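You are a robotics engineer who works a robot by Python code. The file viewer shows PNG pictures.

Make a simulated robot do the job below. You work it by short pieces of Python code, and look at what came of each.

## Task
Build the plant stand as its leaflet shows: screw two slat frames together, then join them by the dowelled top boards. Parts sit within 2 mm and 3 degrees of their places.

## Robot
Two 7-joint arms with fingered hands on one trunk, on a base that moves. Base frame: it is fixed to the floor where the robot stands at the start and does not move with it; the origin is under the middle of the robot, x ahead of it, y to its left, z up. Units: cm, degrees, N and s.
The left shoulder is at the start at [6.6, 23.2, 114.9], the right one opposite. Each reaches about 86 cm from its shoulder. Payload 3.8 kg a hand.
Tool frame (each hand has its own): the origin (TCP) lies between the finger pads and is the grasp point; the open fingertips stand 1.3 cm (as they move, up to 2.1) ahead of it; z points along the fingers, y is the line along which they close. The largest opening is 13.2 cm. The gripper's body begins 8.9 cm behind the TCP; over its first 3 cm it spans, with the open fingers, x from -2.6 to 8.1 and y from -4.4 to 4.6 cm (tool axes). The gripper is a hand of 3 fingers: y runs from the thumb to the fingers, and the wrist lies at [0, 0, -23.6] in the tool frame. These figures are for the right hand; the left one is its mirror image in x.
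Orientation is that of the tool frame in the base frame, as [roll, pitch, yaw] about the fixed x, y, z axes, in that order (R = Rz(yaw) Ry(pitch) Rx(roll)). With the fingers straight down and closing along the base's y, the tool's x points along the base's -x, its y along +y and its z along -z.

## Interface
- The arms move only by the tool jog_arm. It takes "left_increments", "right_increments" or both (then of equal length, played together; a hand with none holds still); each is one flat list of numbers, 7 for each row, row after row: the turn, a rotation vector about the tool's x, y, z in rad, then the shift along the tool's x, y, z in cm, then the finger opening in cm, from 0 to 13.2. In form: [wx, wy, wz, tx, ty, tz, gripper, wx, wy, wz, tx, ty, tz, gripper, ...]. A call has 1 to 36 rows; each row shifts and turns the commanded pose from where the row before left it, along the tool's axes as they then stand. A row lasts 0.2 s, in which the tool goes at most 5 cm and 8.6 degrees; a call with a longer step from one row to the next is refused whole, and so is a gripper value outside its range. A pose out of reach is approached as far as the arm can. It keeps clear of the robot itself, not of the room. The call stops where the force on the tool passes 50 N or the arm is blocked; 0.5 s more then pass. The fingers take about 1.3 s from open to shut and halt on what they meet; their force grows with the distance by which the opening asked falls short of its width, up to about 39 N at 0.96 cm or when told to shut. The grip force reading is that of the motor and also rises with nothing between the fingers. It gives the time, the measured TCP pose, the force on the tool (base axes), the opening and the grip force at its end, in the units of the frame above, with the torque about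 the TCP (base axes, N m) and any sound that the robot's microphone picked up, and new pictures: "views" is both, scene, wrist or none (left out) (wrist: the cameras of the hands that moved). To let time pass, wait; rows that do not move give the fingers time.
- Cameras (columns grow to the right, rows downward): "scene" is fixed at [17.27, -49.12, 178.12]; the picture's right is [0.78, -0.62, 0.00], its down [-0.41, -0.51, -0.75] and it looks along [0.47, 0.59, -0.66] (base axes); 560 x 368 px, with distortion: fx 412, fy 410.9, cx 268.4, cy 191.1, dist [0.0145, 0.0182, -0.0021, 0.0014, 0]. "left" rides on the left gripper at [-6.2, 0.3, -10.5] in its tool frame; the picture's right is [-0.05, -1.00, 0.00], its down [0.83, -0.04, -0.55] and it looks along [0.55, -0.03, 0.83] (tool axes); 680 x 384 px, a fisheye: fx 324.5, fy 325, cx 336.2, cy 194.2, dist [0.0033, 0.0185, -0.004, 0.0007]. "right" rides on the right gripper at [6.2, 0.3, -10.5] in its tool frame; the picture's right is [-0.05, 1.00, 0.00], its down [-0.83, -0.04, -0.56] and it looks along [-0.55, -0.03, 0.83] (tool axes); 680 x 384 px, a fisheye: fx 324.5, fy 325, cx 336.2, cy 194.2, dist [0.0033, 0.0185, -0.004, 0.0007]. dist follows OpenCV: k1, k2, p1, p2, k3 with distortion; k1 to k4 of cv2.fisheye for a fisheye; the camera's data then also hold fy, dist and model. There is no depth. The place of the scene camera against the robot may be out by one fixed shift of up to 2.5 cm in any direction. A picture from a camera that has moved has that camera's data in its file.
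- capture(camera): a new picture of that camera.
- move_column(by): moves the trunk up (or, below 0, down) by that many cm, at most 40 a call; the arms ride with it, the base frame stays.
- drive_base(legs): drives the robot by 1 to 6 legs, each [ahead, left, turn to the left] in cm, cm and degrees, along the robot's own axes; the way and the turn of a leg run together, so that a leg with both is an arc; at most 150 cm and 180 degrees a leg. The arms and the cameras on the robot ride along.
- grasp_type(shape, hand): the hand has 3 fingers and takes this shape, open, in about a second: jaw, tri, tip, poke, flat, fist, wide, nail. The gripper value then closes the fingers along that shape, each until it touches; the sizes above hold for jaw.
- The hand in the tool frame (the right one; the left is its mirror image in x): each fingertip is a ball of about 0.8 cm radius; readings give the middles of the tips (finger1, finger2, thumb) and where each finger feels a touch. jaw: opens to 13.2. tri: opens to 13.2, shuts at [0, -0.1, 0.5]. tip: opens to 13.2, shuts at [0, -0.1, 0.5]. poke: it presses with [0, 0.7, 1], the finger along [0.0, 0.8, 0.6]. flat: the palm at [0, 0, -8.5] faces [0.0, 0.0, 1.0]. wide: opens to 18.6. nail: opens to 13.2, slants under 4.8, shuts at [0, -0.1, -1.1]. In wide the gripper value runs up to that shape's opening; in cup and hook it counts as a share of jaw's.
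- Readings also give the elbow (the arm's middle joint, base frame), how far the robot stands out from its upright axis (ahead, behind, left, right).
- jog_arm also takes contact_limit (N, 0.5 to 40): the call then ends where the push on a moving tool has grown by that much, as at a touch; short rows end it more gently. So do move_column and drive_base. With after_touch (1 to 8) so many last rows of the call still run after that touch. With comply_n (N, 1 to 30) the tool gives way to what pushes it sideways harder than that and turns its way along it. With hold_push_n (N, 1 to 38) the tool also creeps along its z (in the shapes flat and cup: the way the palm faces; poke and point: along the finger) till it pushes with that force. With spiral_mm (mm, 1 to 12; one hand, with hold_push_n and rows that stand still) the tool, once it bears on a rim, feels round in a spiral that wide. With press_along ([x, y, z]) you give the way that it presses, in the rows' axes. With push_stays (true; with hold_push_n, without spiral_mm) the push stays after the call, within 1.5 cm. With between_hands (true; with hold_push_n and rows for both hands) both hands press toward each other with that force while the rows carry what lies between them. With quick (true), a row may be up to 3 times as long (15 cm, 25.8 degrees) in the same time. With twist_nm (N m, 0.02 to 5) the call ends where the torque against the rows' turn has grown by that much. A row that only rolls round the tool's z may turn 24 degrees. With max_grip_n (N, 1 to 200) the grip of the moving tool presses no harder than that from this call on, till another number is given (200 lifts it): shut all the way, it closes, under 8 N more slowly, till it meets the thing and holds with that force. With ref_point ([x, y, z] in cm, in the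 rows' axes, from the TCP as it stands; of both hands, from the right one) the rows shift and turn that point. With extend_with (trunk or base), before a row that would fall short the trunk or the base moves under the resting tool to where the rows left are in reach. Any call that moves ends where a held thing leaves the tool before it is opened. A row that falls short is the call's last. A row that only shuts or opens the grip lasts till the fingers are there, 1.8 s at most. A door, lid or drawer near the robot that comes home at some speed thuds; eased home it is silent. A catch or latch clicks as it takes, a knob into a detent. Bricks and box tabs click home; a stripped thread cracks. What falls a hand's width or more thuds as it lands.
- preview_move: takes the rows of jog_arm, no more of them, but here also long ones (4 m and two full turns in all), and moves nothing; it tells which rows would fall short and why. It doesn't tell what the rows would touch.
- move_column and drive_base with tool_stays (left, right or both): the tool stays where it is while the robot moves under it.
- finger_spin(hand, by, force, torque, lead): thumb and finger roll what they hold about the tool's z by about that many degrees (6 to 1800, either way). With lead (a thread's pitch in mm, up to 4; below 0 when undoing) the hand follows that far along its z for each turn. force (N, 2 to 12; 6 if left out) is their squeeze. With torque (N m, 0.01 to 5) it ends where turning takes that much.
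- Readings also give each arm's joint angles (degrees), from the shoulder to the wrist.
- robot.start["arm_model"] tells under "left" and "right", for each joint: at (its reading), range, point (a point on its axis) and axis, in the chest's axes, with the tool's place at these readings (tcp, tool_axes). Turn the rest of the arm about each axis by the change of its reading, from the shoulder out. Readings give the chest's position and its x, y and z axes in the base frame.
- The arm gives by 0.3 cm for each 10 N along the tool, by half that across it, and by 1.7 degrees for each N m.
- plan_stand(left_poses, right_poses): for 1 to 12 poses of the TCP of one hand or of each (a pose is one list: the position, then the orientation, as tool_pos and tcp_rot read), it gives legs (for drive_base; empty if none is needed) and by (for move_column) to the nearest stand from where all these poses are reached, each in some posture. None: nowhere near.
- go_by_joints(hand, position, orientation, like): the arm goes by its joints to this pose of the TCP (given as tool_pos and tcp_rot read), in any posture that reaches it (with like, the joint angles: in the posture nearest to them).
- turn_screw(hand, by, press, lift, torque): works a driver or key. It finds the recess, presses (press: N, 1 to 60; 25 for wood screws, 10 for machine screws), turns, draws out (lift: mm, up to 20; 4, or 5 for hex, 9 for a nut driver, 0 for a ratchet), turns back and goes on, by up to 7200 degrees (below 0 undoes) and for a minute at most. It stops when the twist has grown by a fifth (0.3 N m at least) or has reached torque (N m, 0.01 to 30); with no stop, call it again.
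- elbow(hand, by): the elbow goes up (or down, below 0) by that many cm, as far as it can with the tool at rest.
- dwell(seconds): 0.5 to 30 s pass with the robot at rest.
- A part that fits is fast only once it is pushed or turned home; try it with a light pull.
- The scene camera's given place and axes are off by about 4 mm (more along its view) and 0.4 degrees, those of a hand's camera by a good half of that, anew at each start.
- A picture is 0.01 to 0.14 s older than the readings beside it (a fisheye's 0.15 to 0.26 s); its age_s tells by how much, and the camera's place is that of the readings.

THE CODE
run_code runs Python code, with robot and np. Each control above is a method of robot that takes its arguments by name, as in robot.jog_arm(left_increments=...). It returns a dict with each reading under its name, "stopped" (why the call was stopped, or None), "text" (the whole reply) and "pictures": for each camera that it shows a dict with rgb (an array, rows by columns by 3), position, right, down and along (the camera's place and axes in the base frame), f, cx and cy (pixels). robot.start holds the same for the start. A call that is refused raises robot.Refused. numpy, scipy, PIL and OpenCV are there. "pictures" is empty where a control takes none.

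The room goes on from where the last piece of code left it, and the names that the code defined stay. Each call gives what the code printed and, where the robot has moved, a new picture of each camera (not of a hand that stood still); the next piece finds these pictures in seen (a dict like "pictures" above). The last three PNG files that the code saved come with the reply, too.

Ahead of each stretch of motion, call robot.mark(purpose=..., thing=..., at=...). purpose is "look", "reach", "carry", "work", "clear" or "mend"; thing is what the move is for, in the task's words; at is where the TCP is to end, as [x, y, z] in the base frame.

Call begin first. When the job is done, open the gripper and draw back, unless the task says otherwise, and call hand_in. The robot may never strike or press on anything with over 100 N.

Request:
begin()

```text
The code runs in /workdir/runs/start0.
time_s: 0.0
left_tool_pos: [35.59, 11.41, 121.3]
left_tcp_rot: [-179.9, 0.0, -179.9]
left_force: [0.8, -0.1, -0.3]
left_wrist_torque: [0.0, -0.03, -0.02]
left_grip_width: 13.19
left_grasp_force: 0.0
left_shape: jaw
left_fingertips: [[-1.16, 7.32, 0.44], [1.19, 7.44, 0.55], [-0.04, -7.52, 0.47]]
left_joint angles: [139.4, 63.4, -66.1, 103.0, -49.6, 109.9, -8.7]
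left_elbow: [29.27, 38.13, 133.03]
right_tool_pos: [38.5, -21.15, 111.33]
right_tcp_rot: [180.0, 0.0, 179.9]
right_force: [-0.6, 0.2, 0.8]
right_wrist_torque: [0.01, -0.02, 0.0]
right_grip_width: 13.2
right_grasp_force: 0.1
right_shape: jaw
right_fingertips: [[1.19, 7.38, 0.48], [-1.22, 7.4, 0.51], [-0.01, -7.56, 0.39]]
right_joint angles: [126.9, 81.5, -71.5, 116.3, -58.9, 101.6, 157.2]
right_elbow: [25.23, -47.01, 127.33]
trunk travel left (down, up): [-42.5, 5.7]
robot x, y, heading: [0.1, -0.12, 0.0]
stands out: [44.2, 28.0, 44.7, 53.3]
chest position: [2.27, 0.09, 112.84]
chest axes: [[0.9395, 0.0, -0.3425], [0.0, 1.0, 0.0], [0.3425, 0.0, 0.9395]]
at 0 s; pictures: scene, right, left
```

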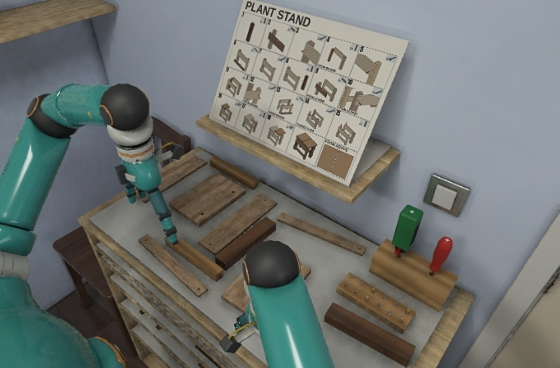

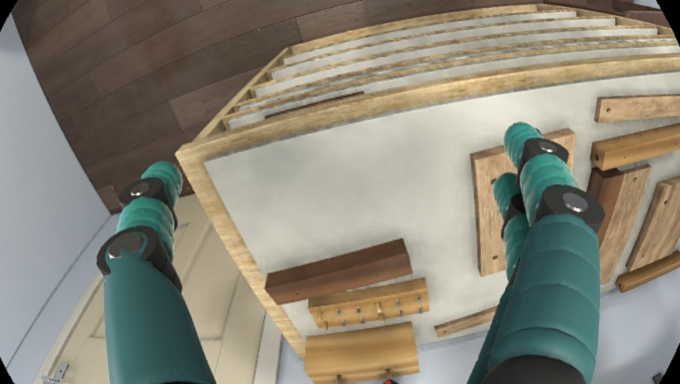

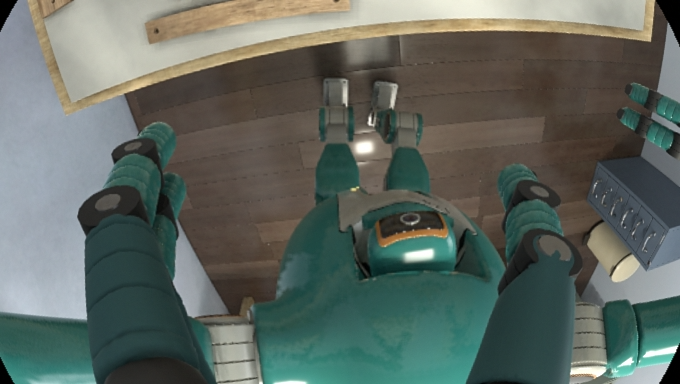

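```python
import numpy as np, cv2, os
from PIL import Image
print(robot.start.keys())
print(robot.start['text'] if 'text' in robot.start else '')
P=robot.start['pictures']
for k,v in P.items():
    print(k,{a:(b if a!='rgb' else b.shape) for a,b in v.items()})
print(robot.start['arm_model'])
def save(img,name,box=None,s=4,interp=cv2.INTER_CUBIC):
    if box is not None:
        x0,y0,x1,y1=box; img=img[y0:y1,x0:x1]
    img=cv2.resize(img,None,fx=s,fy=s,interpolation=interp)
    Image.fromarray(img).save(name)
save(P['scene']['rgb'],'a.png',(200,0,420,200),6)
save(P['scene']['rgb'],'b.png',(70,130,330,330),5)
save(P['scene']['rgb'],'c.png',(260,190,490,368),5)
print(os.getcwd(), os.listdir('.'))
```

```text
dict_keys(['stopped', 'text', 'time_s', 'left_tool_pos', 'left_tcp_rot', 'left_force', 'left_wrist_torque', 'left_grip_width', 'left_grasp_force', 'left_shape', 'left_fingertips', 'left_joint angles', 'left_elbow', 'right_tool_pos', 'right_tcp_rot', 'right_force', 'right_wrist_torque', 'right_grip_width', 'right_grasp_force', 'right_shape', 'right_fingertips', 'right_joint angles', 'right_elbow', 'trunk travel left (down, up)', 'robot x, y, heading', 'stands out', 'chest position', 'chest axes', 'pictures', 'arm_model'])
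time_s: 0.0
left_tool_pos: [35.59, 11.41, 121.3]
left_tcp_rot: [-179.9, 0.0, -179.9]
left_force: [0.8, -0.1, -0.3]
left_wrist_torque: [0.0, -0.03, -0.02]
left_grip_width: 13.19
left_grasp_force: 0.0
left_shape: jaw
left_fingertips: [[-1.16, 7.32, 0.44], [1.19, 7.44, 0.55], [-0.04, -7.52, 0.47]]
left_joint angles: [139.4, 63.4, -66.1, 103.0, -49.6, 109.9, -8.7]
left_elbow: [29.27, 38.13, 133.03]
right_tool_pos: [38.5, -21.15, 111.33]
right_tcp_rot: [180.0, 0.0, 179.9]
right_force: [-0.6, 0.2, 0.8]
right_wrist_torque: [0.01, -0.02, 0.0]
right_grip_width: 13.2
right_grasp_force: 0.1
right_shape: jaw
right_fingertips: [[1.19, 7.38, 0.48], [-1.22, 7.4, 0.51], [-0.01, -7.56, 0.39]]
right_joint angles: [126.9, 81.5, -71.5, 116.3, -58.9, 101.6, 157.2]
right_elbow: [25.23, -47.01, 127.33]
trunk travel left (down, up): [-42.5, 5.7]
robot x, y, heading: [0.1, -0.12, 0.0]
stands out: [44.2, 28.0, 44.7, 53.3]
chest position: [2.27, 0.09, 112.84]
chest axes: [[0.9395, 0.0, -0.3425], [0.0, 1.0, 0.0], [0.3425, 0.0, 0.9395]]
scene {'position': array([ 17.27, -49.12, 178.12]), 'right': array([ 0.7809, -0.6247,  0.    ]), 'down': array([-0.4119, -0.5149, -0.7518]), 'along': array([ 0.4697,  0.587 , -0.6594]), 'f': 412.0, 'cx': 268.4, 'cy': 191.1, 'fy': 410.9, 'dist': array([ 0.0145,  0.0182, -0.0021,  0.0014,  0.    ]), 'model': 'radial', 'age_s': 0.071, 'rgb': (368, 560, 3)}
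right {'position': array([ 32.32, -20.88, 121.71]), 'right': array([0.053 , 0.9986, 0.0013]), 'down': array([ 0.8299, -0.0447,  0.5561]), 'along': array([ 0.5553, -0.0284, -0.8312]), 'f': 324.5, 'cx': 336.2, 'cy': 194.2, 'fy': 325.0, 'dist': array([ 0.0033,  0.0185, -0.004 ,  0.0007]), 'model': 'fisheye', 'age_s': 0.209, 'rgb': (384, 680, 3)}
left {'position': array([ 41.69,  11.6 , 131.79]), 'right': array([ 5.240e-02, -9.987e-01,  7.000e-04]), 'down': array([-0.8305, -0.0433,  0.5553]), 'along': array([-0.5546, -0.0296, -0.8316]), 'f': 324.5, 'cx': 336.2, 'cy': 194.2, 'fy': 325.0, 'dist': array([ 0.0033,  0.0185, -0.004 ,  0.0007]), 'model': 'fisheye', 'age_s': 0.229, 'rgb': (384, 680, 3)}
{'left': {'at': [139.36, 63.4, -66.07, 102.98, -49.61, 109.85, -8.67], 'range': [[-66.0, 170.0], [-23.0, 147.0], [-147.0, 147.0], [2.0, 144.0], [-164.0, 164.0], [-115.0, 115.0], [-172.0, 172.0]], 'point': [[2.0, 17.39, 0.0], [3.33, 23.23, 3.43], [7.69, 28.4, 10.34], [18.22, 38.01, 28.09], [19.77, 30.15, 34.03], [20.13, 11.34, 41.5], [22.01, 11.34, 36.33]], 'axis': [[0.0, -0.9553, -0.2955], [-0.7588, -0.1925, 0.6222], [-0.4507, -0.5345, -0.715], [0.8843, -0.1579, -0.4394], [-0.0177, 0.9291, -0.3693], [0.9284, 0.1524, 0.3389], [-0.3431, 0.0013, 0.9393]], 'slides': [False, False, False, False, False, False, False], 'tcp': [28.24, 11.31, 19.3], 'tool_axes': [[-0.9393, -0.0016, -0.3431], [-0.001, 1.0, -0.0018], [0.3431, -0.0013, -0.9393]]}, 'right': {'at': [126.92, 81.48, -71.55, 116.26, -58.87, 101.58, 157.19], 'range': [[-66.0, 170.0], [-23.0, 147.0], [-147.0, 147.0], [2.0, 144.0], [-164.0, 164.0], [-115.0, 115.0], [-172.0, 172.0]], 'point': [[2.0, -17.39, 0.0], [3.63, -23.33, 3.12], [6.99, -30.91, 8.1], [16.27, -46.76, 21.53], [20.59, -39.44, 26.74], [26.43, -21.18, 33.21], [28.32, -21.18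, 28.05]], 'axis': [[0.0, -0.9553, 0.2955], [0.6006, -0.2363, -0.7638], [0.3468, -0.7838, 0.5152], [-0.7978, 0.0423, 0.6014], [0.2889, 0.9024, 0.3197], [-0.8654, 0.389, -0.3158], [0.343, 0.0005, -0.9393]], 'slides': [False, False, False, False, False, False, False], 'tcp': [34.54, -21.17, 11.01], 'tool_axes': [[-0.9393, 0.0015, -0.343], [0.0012, 1.0, 0.001], [0.343, 0.0005, -0.9393]]}}
/workdir/runs/start0 ['now.json', '.link', '.new', 'a.png', '.mark', 'c.png', '.shown', 'printed.txt', 'pics', 'b.png']
at 0 s; pictures: a.png, b.png, c.png
```

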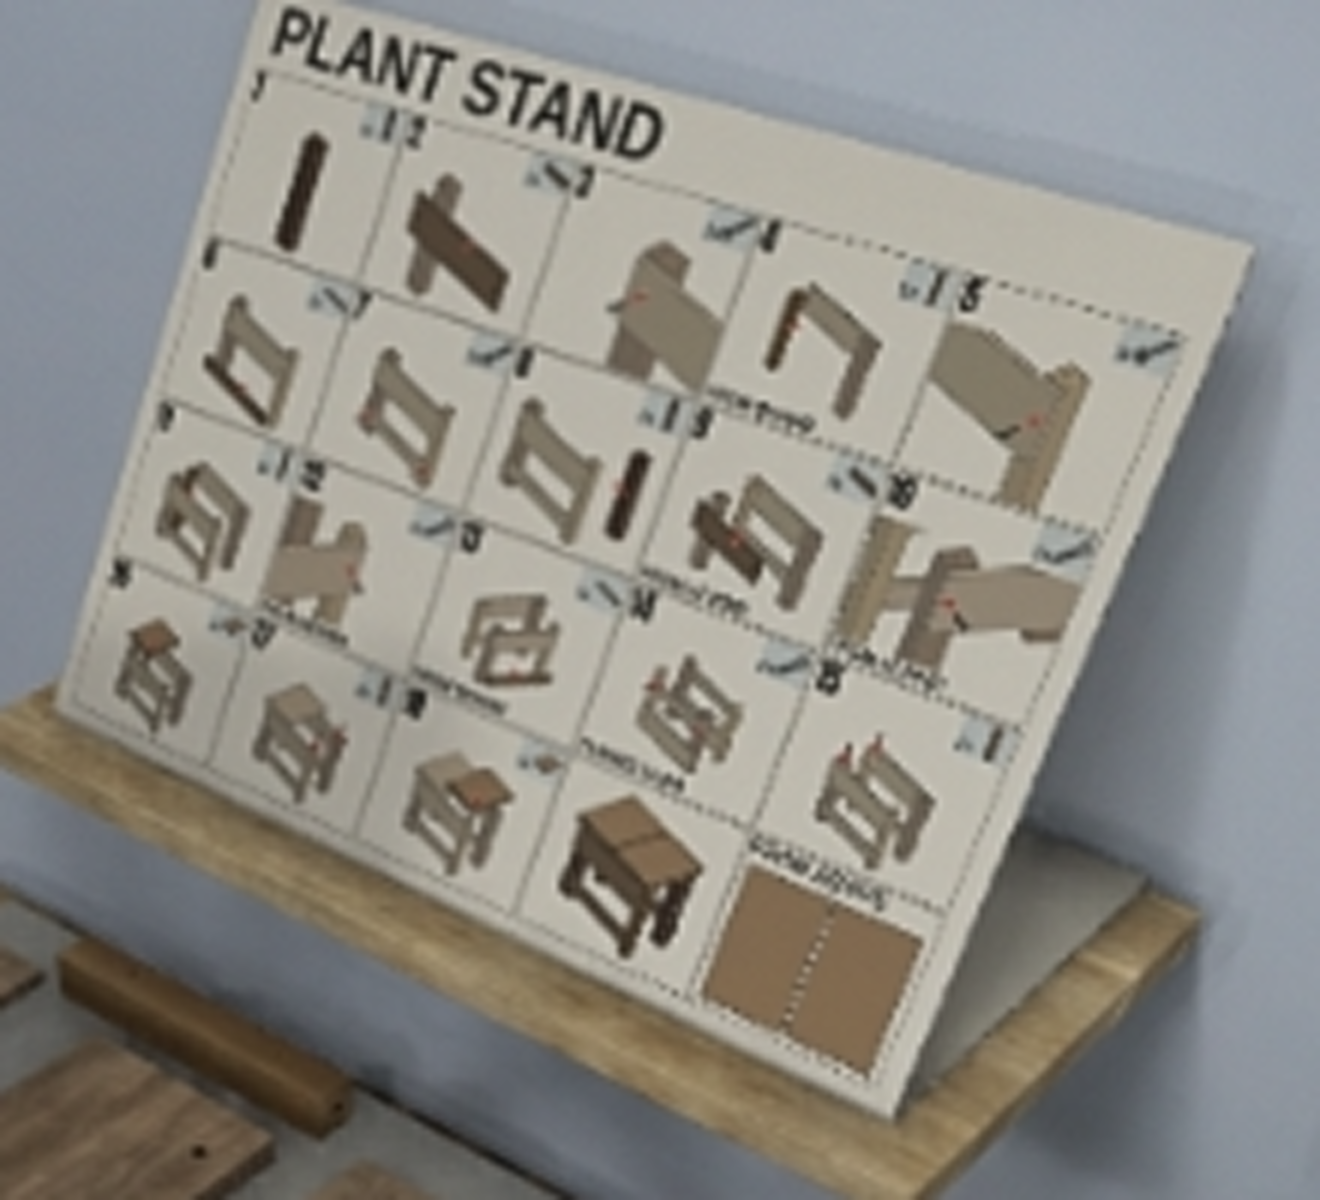

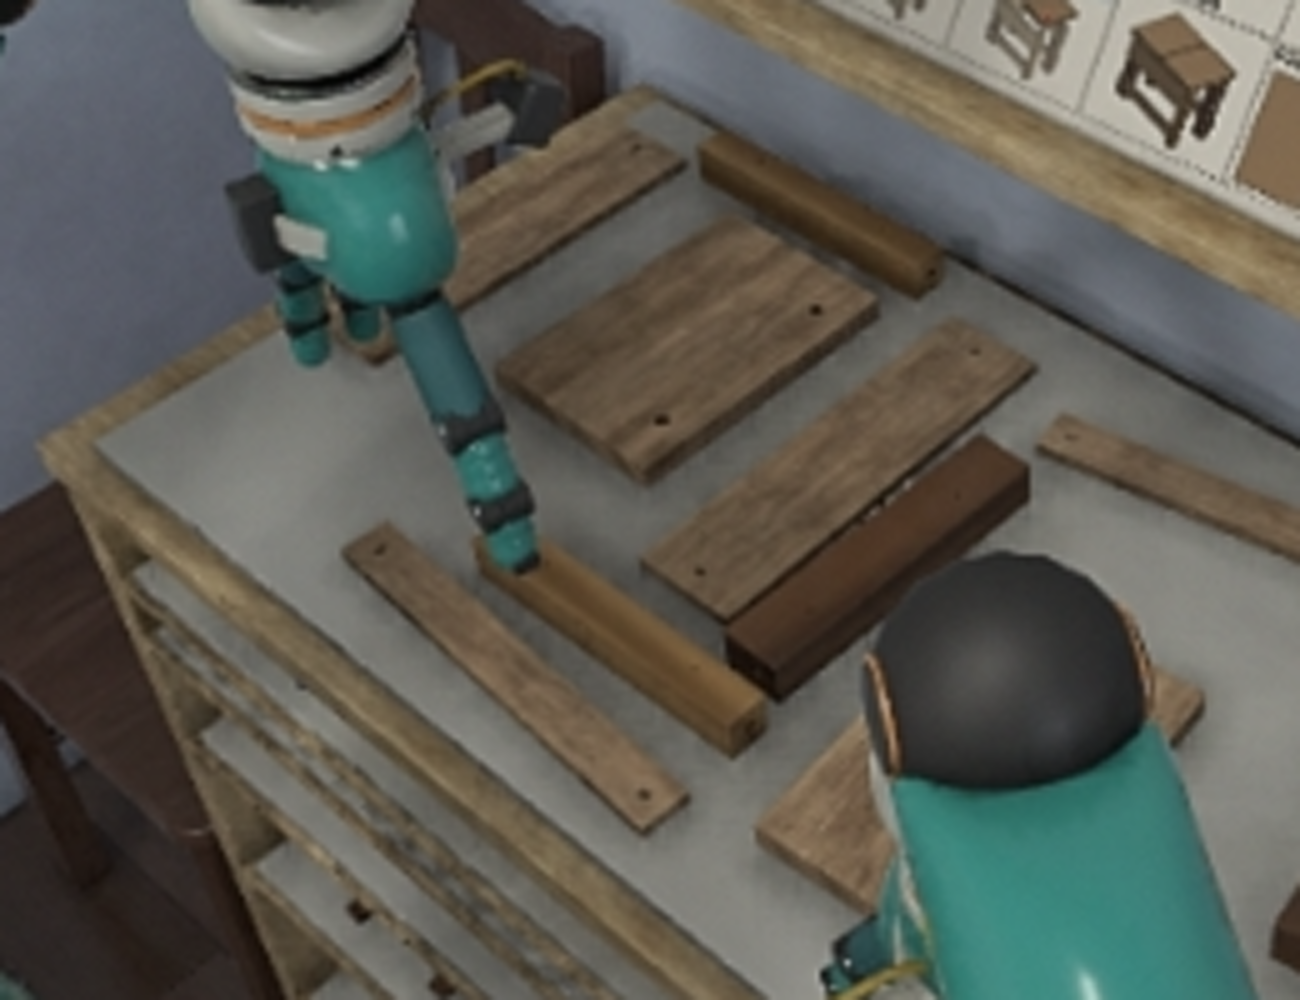

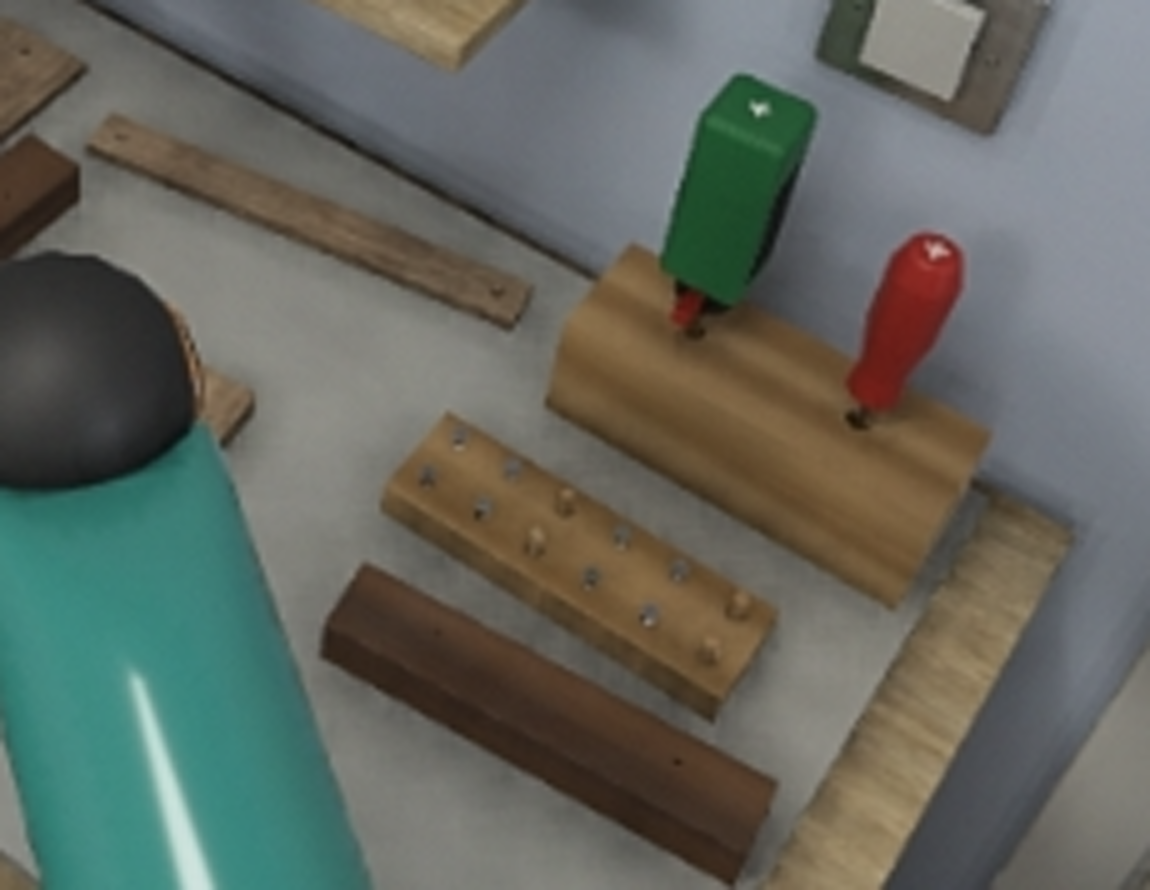

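```python
from scipy.spatial.transform import Rotation as Rot
np.set_printoptions(precision=2,suppress=True,linewidth=150)
def camR(c): 
    M=np.array([c['right'],c['down'],c['along']],float).T
    u,s,vt=np.linalg.svd(M); return u@vt
def Kof(c): return np.array([[c['f'],0,c['cx']],[0,c['fy'],c['cy']],[0,0,1.]])
def rays(c,uv):
    uv=np.asarray(uv,float).reshape(-1,1,2)
    if c['model']=='fisheye':
        x=(uv[:,0,0]-c['cx'])/c['f']; y=(uv[:,0,1]-c['cy'])/c['fy']
        td=np.hypot(x,y); t=td.copy(); k=c['dist']
        for i in range(10):
            f=t*(1+k[0]*t**2+k[1]*t**4+k[2]*t**6+k[3]*t**8)-td
            df=1+3*k[0]*t**2+5*k[1]*t**4+7*k[2]*t**6+9*k[3]*t**8
            t-=f/df
        s=np.sin(t)/np.maximum(td,1e-9)
        d=np.stack([x*s,y*s,np.cos(t)],1)
    else:
        n=cv2.undistortPoints(uv,Kof(c),np.array(c['dist']))[:,0]
        d=np.c_[n,np.ones(len(n))]; d/=np.linalg.norm(d,axis=1)[:,None]
    return d@camR(c).T
def proj(c,X):
    X=np.asarray(X,float).reshape(-1,3)
    p=(X-c['position'])@camR(c)
    k=c['dist']
    if c['model']=='fisheye':
        r=np.hypot(p[:,0],p[:,1]); t=np.arctan2(r,p[:,2])
        td=t*(1+k[0]*t**2+k[1]*t**4+k[2]*t**6+k[3]*t**8)
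        s=td/np.maximum(r,1e-9)
        return np.c_[c['cx']+c['f']*p[:,0]*s,c['cy']+c['fy']*p[:,1]*s]
    x=p[:,0]/p[:,2]; y=p[:,1]/p[:,2]; r2=x*x+y*y
    g=1+k[0]*r2+k[1]*r2**2+k[4]*r2**3
    xd=x*g+2*k[2]*x*y+k[3]*(r2+2*x*x); yd=y*g+k[2]*(r2+2*y*y)+2*k[3]*x*y
    return np.c_[c['cx']+c['f']*xd,c['cy']+c['fy']*yd]
def onz(c,uv,z):
    d=rays(c,uv); t=(z-c['position'][2])/d[:,2]
    return c['position']+d*t[:,None]
def tri(obs):
    A=np.zeros((3,3)); b=np.zeros(3); L=[]
    for c,uv in obs:
        d=rays(c,uv)[0]; M=np.eye(3)-np.outer(d,d); A+=M; b+=M@c['position']; L.append((M,c['position']))
    X=np.linalg.solve(A,b)
    return X,[round(float(np.linalg.norm(M@(X-p))),2) for M,p in L]
def grab(cam,n=6):
    ims=[]
    for i in range(n):
        r=robot.capture(camera=cam); c=r['pictures'][cam]; ims.append(c['rgb'].astype(float))
    c=dict(c); c['rgb']=np.mean(ims,0).round().astype(np.uint8); c['sd']=np.std(ims,0).mean()
    return c
S0=grab('scene'); R0=grab('right'); L0=grab('left')
print(S0['sd'],R0['sd'],L0['sd'])
def zoom(c,name,box,s=5,step=10,marks=None,gamma=1.0):
    x0,y0,x1,y1=box
    img=c['rgb'][y0:y1,x0:x1]
    if gamma!=1: img=(255*(img/255.)**gamma).astype(np.uint8)
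    img=cv2.resize(img,None,fx=s,fy=s,interpolation=cv2.INTER_CUBIC).copy()
    for x in range((x0+step-1)//step*step,x1,step):
        X=int((x-x0+.5)*s); cv2.line(img,(X,0),(X,8),(255,255,0),1); cv2.putText(img,str(x),(X-12,20),0,0.35,(255,255,0),1)
    for y in range((y0+step-1)//step*step,y1,step):
        Y=int((y-y0+.5)*s); cv2.line(img,(0,Y),(8,Y),(255,255,0),1); cv2.putText(img,str(y),(10,Y+4),0,0.35,(255,255,0),1)
    if marks is not None:
        for u,v in np.asarray(marks).reshape(-1,2):
            cv2.drawMarker(img,(int((u-x0+.5)*s),int((v-y0+.5)*s)),(255,0,255),cv2.MARKER_CROSS,9,1)
    Image.fromarray(img).save(name)
zoom(R0,'a.png',(240,200,520,384),5)
zoom(R0,'b.png',(440,60,680,320),5)
zoom(L0,'c.png',(20,0,380,130),4)
```

```text
0.6638471589513152 4.524244412908381 5.394325708148346
at 0 s; pictures: a.png, b.png, c.png
```

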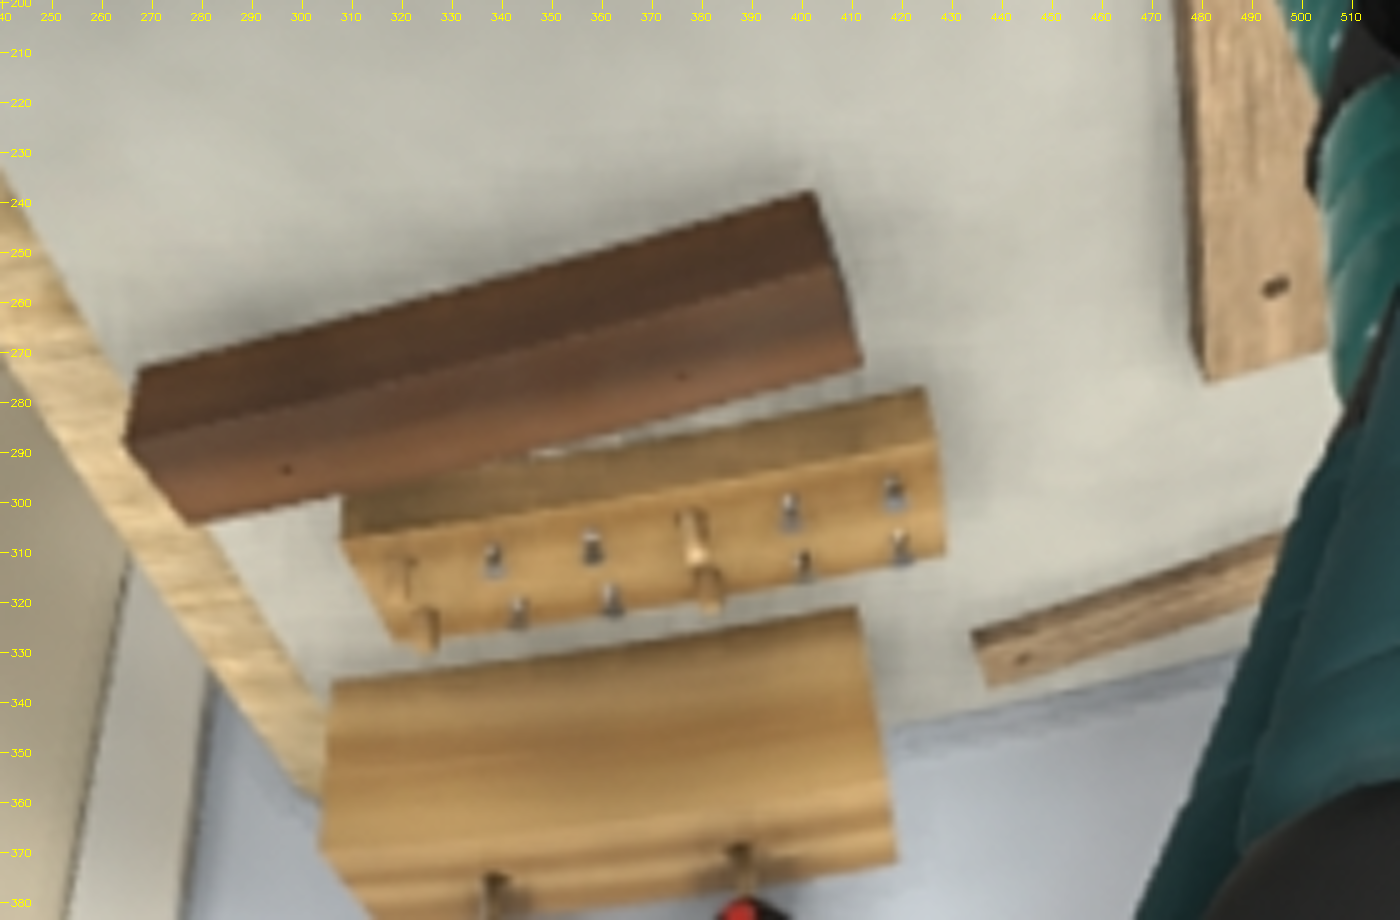

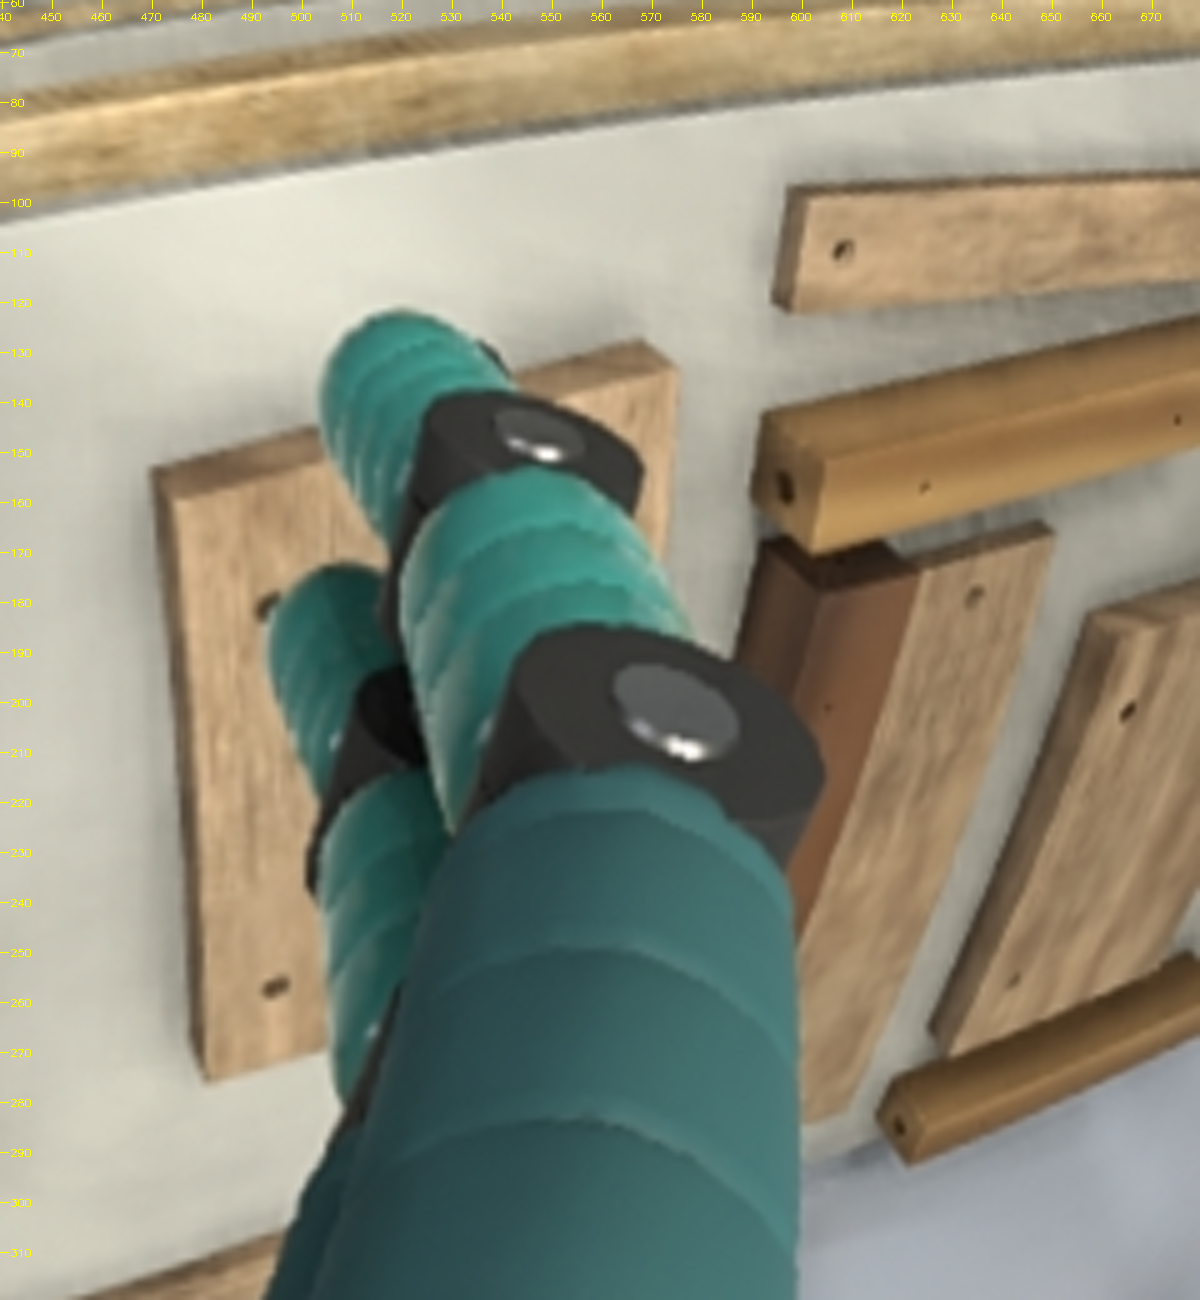

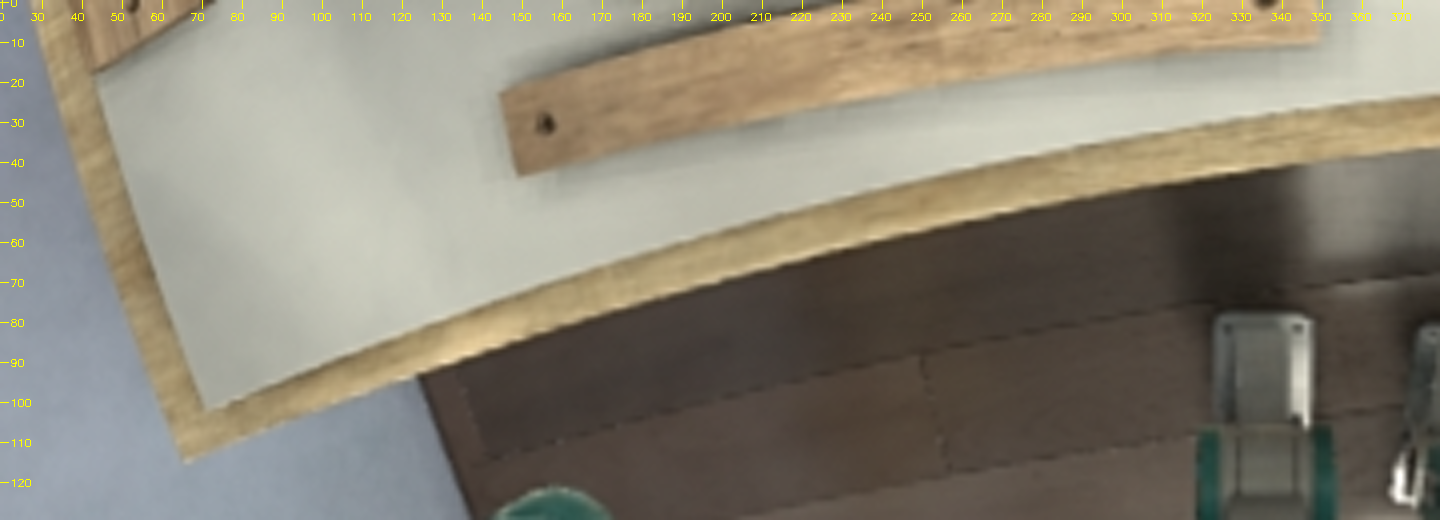

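```python
print(tri([(S0,(395.1,341.9)),(R0,(297,293.4))]))
print(tri([(S0,(346.9,315.9)),(R0,(376.3,274.6))]))
print(tri([(S0,(358.9,247.7)),(R0,(444,331))]))
print(tri([(S0,(198.1,288.3)),(R0,(608.3,109.5))]))
print(tri([(L0,(336,0)),(R0,(608.3,109.5))]))
print(tri([(S0,(198.1,288.3)),(L0,(336,0))]))
print(tri([(S0,(145.5,239.3)),(L0,(155.7,30.3))]))
print(tri([(S0,(209.4,243.7)),(R0,(634.5,179))]))
print(tri([(S0,(201.6,213.3)),(R0,(665.5,201.5))]))
zoom(S0,'a.png',(60,0,500,368),3,20)
```

```text
(array([ 69.98, -29.2 ,  90.7 ]), [0.66, 0.66])
(array([ 66.2 , -17.68,  90.87]), [0.78, 0.78])
(array([84.95, -4.34, 90.04]), [0.91, 0.91])
(array([40.48,  6.73, 96.32]), [0.12, 0.12])
(array([41.88, 11.64, 91.76]), [0.09, 0.09])
(array([42.26, 11.5 , 89.51]), [0.3, 0.3])
(array([39.3 , 35.63, 89.66]), [0.42, 0.42])
(array([50.75, 18.76, 94.25]), [0.39, 0.39])
(array([55.16, 29.94, 94.47]), [0.45, 0.45])
at 0 s; pictures: a.png
```

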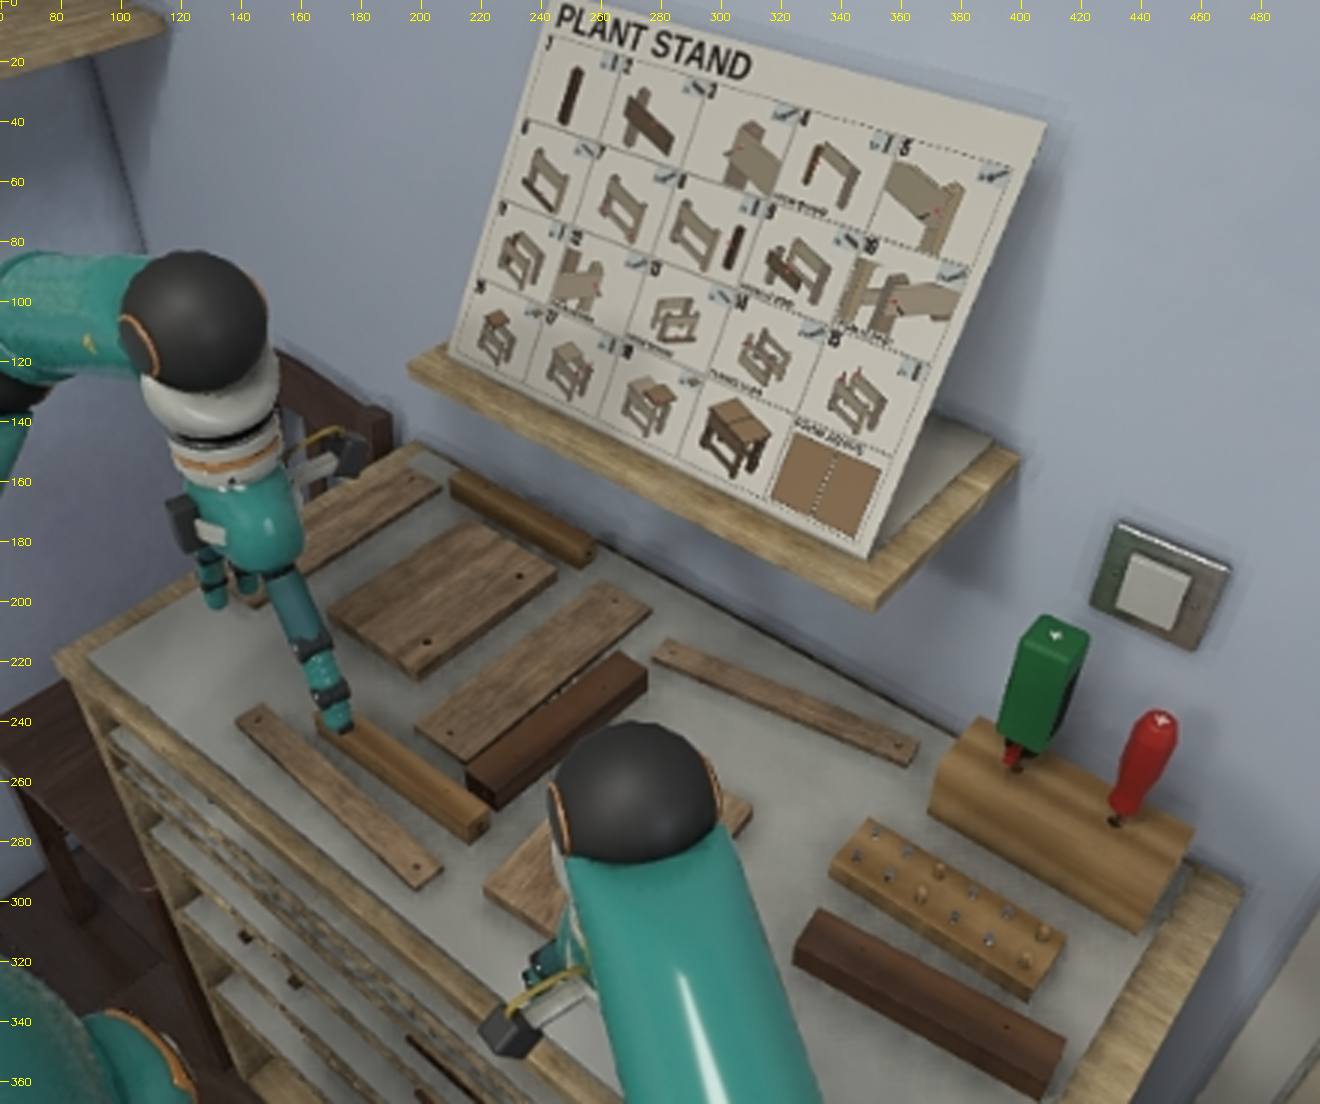

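```python
from scipy.optimize import least_squares
pairs=[((395.1,341.9),(297,293.4),93.9),((346.9,315.9),(376.3,274.6),93.9),((358.9,247.7),(444,331),91.8),((198.1,288.3),(608.3,109.5),91.8),((209.4,243.7),(634.5,179),91.8),((201.6,213.3),(665.5,201.5),92.4)]
def shifted(c,p):
    c=dict(c); c['position']=c['position']+p[:3]
    if len(p)>3:
        R=Rot.from_rotvec(np.radians(p[3:6])).as_matrix()
        for k in('right','down','along'): c[k]=R@c[k]
    return c
for s,r,z in pairs: print(onz(S0,s,z),onz(R0,r,z))
print(onz(S0,(145.5,239.3),91.8),onz(L0,(155.7,30.3),91.8))
print('table',onz(S0,[(330,220),(258,181),(198,146),(88,219),(458,287),(475,296),(79,219),(260,362)],90.8))
print(onz(R0,[(203,162),(440,104),(670,71),(305,360),(420,345)],90.8))
print(onz(L0,[(71,101),(66,114),(370,24),(44,20)],90.8))
def onx(c,uv,x):
    d=rays(c,uv); t=(x-c['position'][0])/d[:,0]
    return c['position']+d*t[:,None]
print(onx(S0,[(399,152),(409,41),(370,137)],88))
```

```text
[[ 67.54 -30.44  93.9 ]] [[ 66.75 -27.99  93.9 ]]
[[ 64.05 -19.52  93.9 ]] [[ 63.47 -17.38  93.9 ]]
[[83.37 -6.23 91.8 ]] [[82.56 -4.28 91.8 ]]
[[41.89  9.82 91.8 ]] [[41.78 11.62 91.8 ]]
[[52.11 20.62 91.8 ]] [[51.98 22.41 91.8 ]]
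[[56.54 31.76 92.4 ]] [[56.4 33.9 92.4]]
[[39.01 33.18 91.8 ]] [[39.13 34.73 91.8 ]]
table [[ 85.6    6.96  90.8 ]
 [ 79.95  34.73  90.8 ]
 [ 74.99  64.41  90.8 ]
 [ 29.58  52.26  90.8 ]
 [ 93.77 -30.12  90.8 ]
 [ 94.64 -34.21  90.8 ]
 [ 27.5   53.92  90.8 ]
 [ 42.63 -14.46  90.8 ]]
[[ 47.77 -36.83  90.8 ]
 [ 42.53 -10.8   90.8 ]
 [ 35.47  24.05  90.8 ]
 [ 92.65 -30.33  90.8 ]
 [ 88.63  -7.69  90.8 ]]
[[30.14 53.75 90.8 ]
 [27.99 55.78 90.8 ]
 [39.26  7.35 90.8 ]
 [44.01 56.5  90.8 ]]
[[ 88.    -8.06 123.03]
 [ 88.    -4.11 147.12]
 [ 88.     0.39 122.7 ]]
at 0 s; pictures: none, as the robot has not moved
```

```python
SH=np.array([-0.3,2.0,0])
S=shifted(S0,SH)
th=np.radians(11.1); U=np.array([np.cos(th),np.sin(th),0]); V=np.array([-np.sin(th),np.cos(th),0]); Z=np.array([0,0,1.])
TB=np.array([U,V,Z])
def onpl(c,uv,n,d0):
    d=rays(c,uv); t=(d0-c['position']@n)/(d@n)
    return c['position']+d*t[:,None]
print(onpl(S,[(399,152),(409,41),(370,137)],U,86)@TB.T)
zs=onpl(S,[(399,152)],U,86)[0,2]
print('shelf',onz(S,[(399,152),(352,198),(196,121),(349,185),(209,118)],zs)@TB.T)
print('table',onz(S,[(330,220),(258,181),(198,146),(88,219),(458,287),(475,296),(79,219),(260,362)],90.8)@TB.T)
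p=onz(S,[(349,185)],zs)[0]
print('leaf top',onpl(S,[(409,41)],V,p@V)@TB.T)
```

```text
[[ 86.   -22.45 122.25]
 [ 86.   -18.82 146.98]
 [ 86.   -14.77 123.07]]
shelf [[ 86.   -22.45 122.25]
 [ 65.47 -22.59 122.25]
 [ 65.01  23.28 122.25]
 [ 68.56 -19.96 122.25]
 [ 68.16  21.81 122.25]]
table [[ 85.43  -7.63  90.8 ]
 [ 85.23  20.71  90.8 ]
 [ 86.08  50.79  90.8 ]
 [ 39.18  47.61  90.8 ]
 [ 86.31 -45.59  90.8 ]
 [ 86.37 -49.77  90.8 ]
 [ 37.45  49.64  90.8 ]
 [ 39.14 -20.37  90.8 ]]
leaf top [[ 83.07 -19.96 148.14]]
at 0 s; pictures: none, as the robot has not moved
```

```python
from scipy.spatial.transform import Slerp
last=robot.start
def T2B(u,v,z): return u*U+v*V+z*Z
def B2T(p): return np.asarray(p)@TB.T
def pose(h,r=None):
    r=r or last
    return np.array(r[h+'_tool_pos'],float),Rot.from_euler('xyz',r[h+'_tcp_rot'],degrees=True).as_matrix()
def rpy(R): return Rot.from_matrix(R).as_euler('xyz',degrees=True)
def Rzy(z,y):
    z=np.array(z,float); z/=np.linalg.norm(z); y=np.array(y,float); y=y-z*(y@z); y/=np.linalg.norm(y)
    return np.array([np.cross(y,z),y,z]).T
def rotv(ax,deg): 
    ax=np.array(ax,float); return Rot.from_rotvec(ax/np.linalg.norm(ax)*np.radians(deg)).as_matrix()
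def ang(A,B): return np.degrees(Rot.from_matrix(A.T@B).magnitude())
GR={'left':13.2,'right':13.2}
def plan(p0,R0_,g0,wps,vs=4.0,va=7.5,blend=0.0,ease=True,n=None):
    # wps: list of (p,R,g); returns list of poses along a rounded path
    Ps=[np.array(p0,float)];Rs=[R0_];Gs=[g0]
    for p,R,g in wps:
        Ps.append(Ps[-1] if p is None else np.array(p,float)); Rs.append(Rs[-1] if R is None else R); Gs.append(Gs[-1] if g is None else g)
    d=[max(np.linalg.norm(Ps[i+1]-Ps[i])/vs,ang(Rs[i],Rs[i+1])/va,abs(Gs[i+1]-Gs[i])/2.5,1e-3) for i in range(len(Ps)-1)]
    s=np.r_[0,np.cumsum(d)]; tot=s[-1]
    sl=Slerp(s,Rot.from_matrix(np.array(Rs))); Ps=np.array(Ps)
    if n is None: n=int(np.ceil(tot+(1.5 if ease else 0)-1e-6))
    n=max(n,1)
    w=np.ones(n)
    if ease and n>=4: w[0]=w[-1]=0.45; w[1]=min(w[1],0.8); w[-2]=0.8
    t=np.cumsum(w)/w.sum()*tot; t=np.minimum(t,tot)
    out=[]
    for k,tt in enumerate(t):
        b=min(blend,tt,tot-tt)
        q=np.linspace(tt-b,tt+b,9)
        p=np.array([np.interp(q,s,Ps[:,j]).mean() for j in range(3)])
        out.append((p,sl(tt).as_matrix(),float(np.interp(tt,s,Gs))))
    return out
def torows(p0,R0_,path):
    rows=[];p,R=np.array(p0),R0_
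    for q,Q,g in path:
        rows+=list(Rot.from_matrix(R.T@Q).as_rotvec())+list(R.T@(q-p))+[float(np.clip(g,0,18.6))]
        p,R=q,Q
    return [float(x) for x in rows]
def prev(h,wps,start=None,**kw):
    p0,R0_=pose(h)
    rows=torows(p0,R0_,plan(p0,R0_,GR[h],wps,**kw)) if kw else torows(p0,R0_,[(np.array(p),R,GR[h]) for p,R,g in wps])
    r=robot.preview_move(**{h+'_increments':rows})
    return r['text']
def show(r,hs=('left','right')):
    if r.get('stopped'): print('STOPPED',r['stopped'])
    for h in hs:
        print(h,'T',B2T(r[h+'_tool_pos']),'rot',r[h+'_tcp_rot'],'F',r[h+'_force'],'w',r[h+'_grip_width'],'gf',r[h+'_grasp_force'],'J',r[h+'_joint angles'])
RLook=Rzy(U*np.cos(np.radians(3))+Z*np.sin(np.radians(3)),V)
pLook=T2B(63,0.9,142)
print(prev('left',[(pLook,RLook,None)],vs=4))
```

```text
every row is in reach
left fingertips at the last pose, as now bent (base frame): [[60.5, 20.2, 143.3], [60.6, 20.3, 140.9], [63.3, 5.6, 142.0]]
at 0 s; pictures: scene
```

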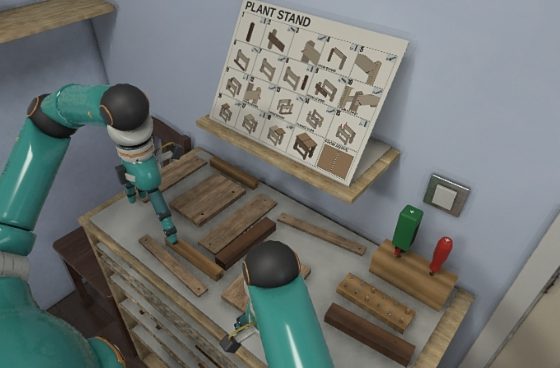

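```python
def go(h,wps,vs=4.0,va=7.5,blend=0.0,ease=True,n=None,tail=0,quiet=False,**kw):
    global last
    p0,R0_=pose(h)
    path=plan(p0,R0_,GR[h],wps,vs,va,blend,ease,n)
    path+= [path[-1]]*tail
    rows=torows(p0,R0_,path)
    for i in range(0,len(rows),252):
        last=robot.jog_arm(**{h+'_increments':rows[i:i+252]},**kw)
        if last['stopped']: break
    GR[h]=path[-1][2]
    p,R=pose(h)
    if not quiet:
        show(last,(h,)); print('  err',B2T(p-path[-1][0]),round(ang(R,path[-1][1]),2),'t',last['time_s'])
    return last
p0,R0_=pose('left')
Rm=Slerp([0,1],Rot.from_matrix([R0_,RLook]))(0.55).as_matrix()
pm=p0+(pLook-p0)*0.55
robot.mark(purpose='look',thing='leaflet',at=list(map(float,pLook)))
go('left',[(pm,Rm,None)])
L1=grab('left',8)
go('left',[(pLook,RLook,None)])
print(last['text'])
L2=grab('left',12)
zoom(L1,'a.png',(0,0,680,384),2,20)
zoom(L2,'b.png',(0,0,680,384),2,20)
```

```text
left T [ 51.19   2.32 132.64] rot [176.4, 50.9, -176.5] F [-0.3, 0.9, 0.3] w 13.19 gf 0.0 J [151.0, 63.0, -73.9, 103.1, -94.1, 101.2, -15.6]
  err [-0.16 -0.13 -0.05] 0.23 t 2.2
left T [ 62.83   0.84 142.11] rot [2.5, 86.9, 13.5] F [-0.1, 0.2, -0.2] w 13.19 gf 0.1 J [147.0, 60.8, -84.7, 102.2, -142.2, 85.0, -7.2]
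  err [-0.17 -0.06  0.11] 0.19 t 4.2
time_s: 4.2
left_tool_pos: [61.49, 12.92, 142.11]
left_tcp_rot: [2.5, 86.9, 13.5]
left_force: [-0.1, 0.2, -0.2]
left_wrist_torque: [0.01, 0.0, 0.0]
left_grip_width: 13.19
left_grasp_force: 0.1
left_shape: jaw
left_fingertips: [[-1.16, 7.32, 0.44], [1.19, 7.44, 0.55], [-0.04, -7.52, 0.47]]
left_joint angles: [147.0, 60.8, -84.7, 102.2, -142.2, 85.0, -7.2]
left_elbow: [28.19, 36.03, 134.87]
right_tool_pos: [38.5, -21.14, 111.34]
right_tcp_rot: [180.0, 0.0, 179.9]
right_force: [1.1, 0.1, -0.9]
right_wrist_torque: [0.01, -0.01, -0.03]
right_grip_width: 13.2
right_grasp_force: 0.1
right_shape: jaw
right_fingertips: [[1.19, 7.38, 0.48], [-1.22, 7.4, 0.51], [-0.01, -7.56, 0.39]]
right_joint angles: [127.1, 81.5, -71.5, 116.2, -58.8, 101.7, 157.2]
right_elbow: [24.99, -46.75, 127.65]
left joints allow a turn about the tool's z of: [180.0, -200.0]
trunk travel left (down, up): [-42.5, 5.7]
robot x, y, heading: [0.1, -0.12, 0.0]
stands out: [64.4, 28.0, 42.3, 53.2]
chest position: [2.42, 0.04, 112.77]
chest axes: [[0.9389, 0.0, -0.3441], [0.0, 1.0, -0.0001], [0.3441, 0.0001, 0.9389]]
at 4 s; pictures: scene, left, a.png, b.png
```

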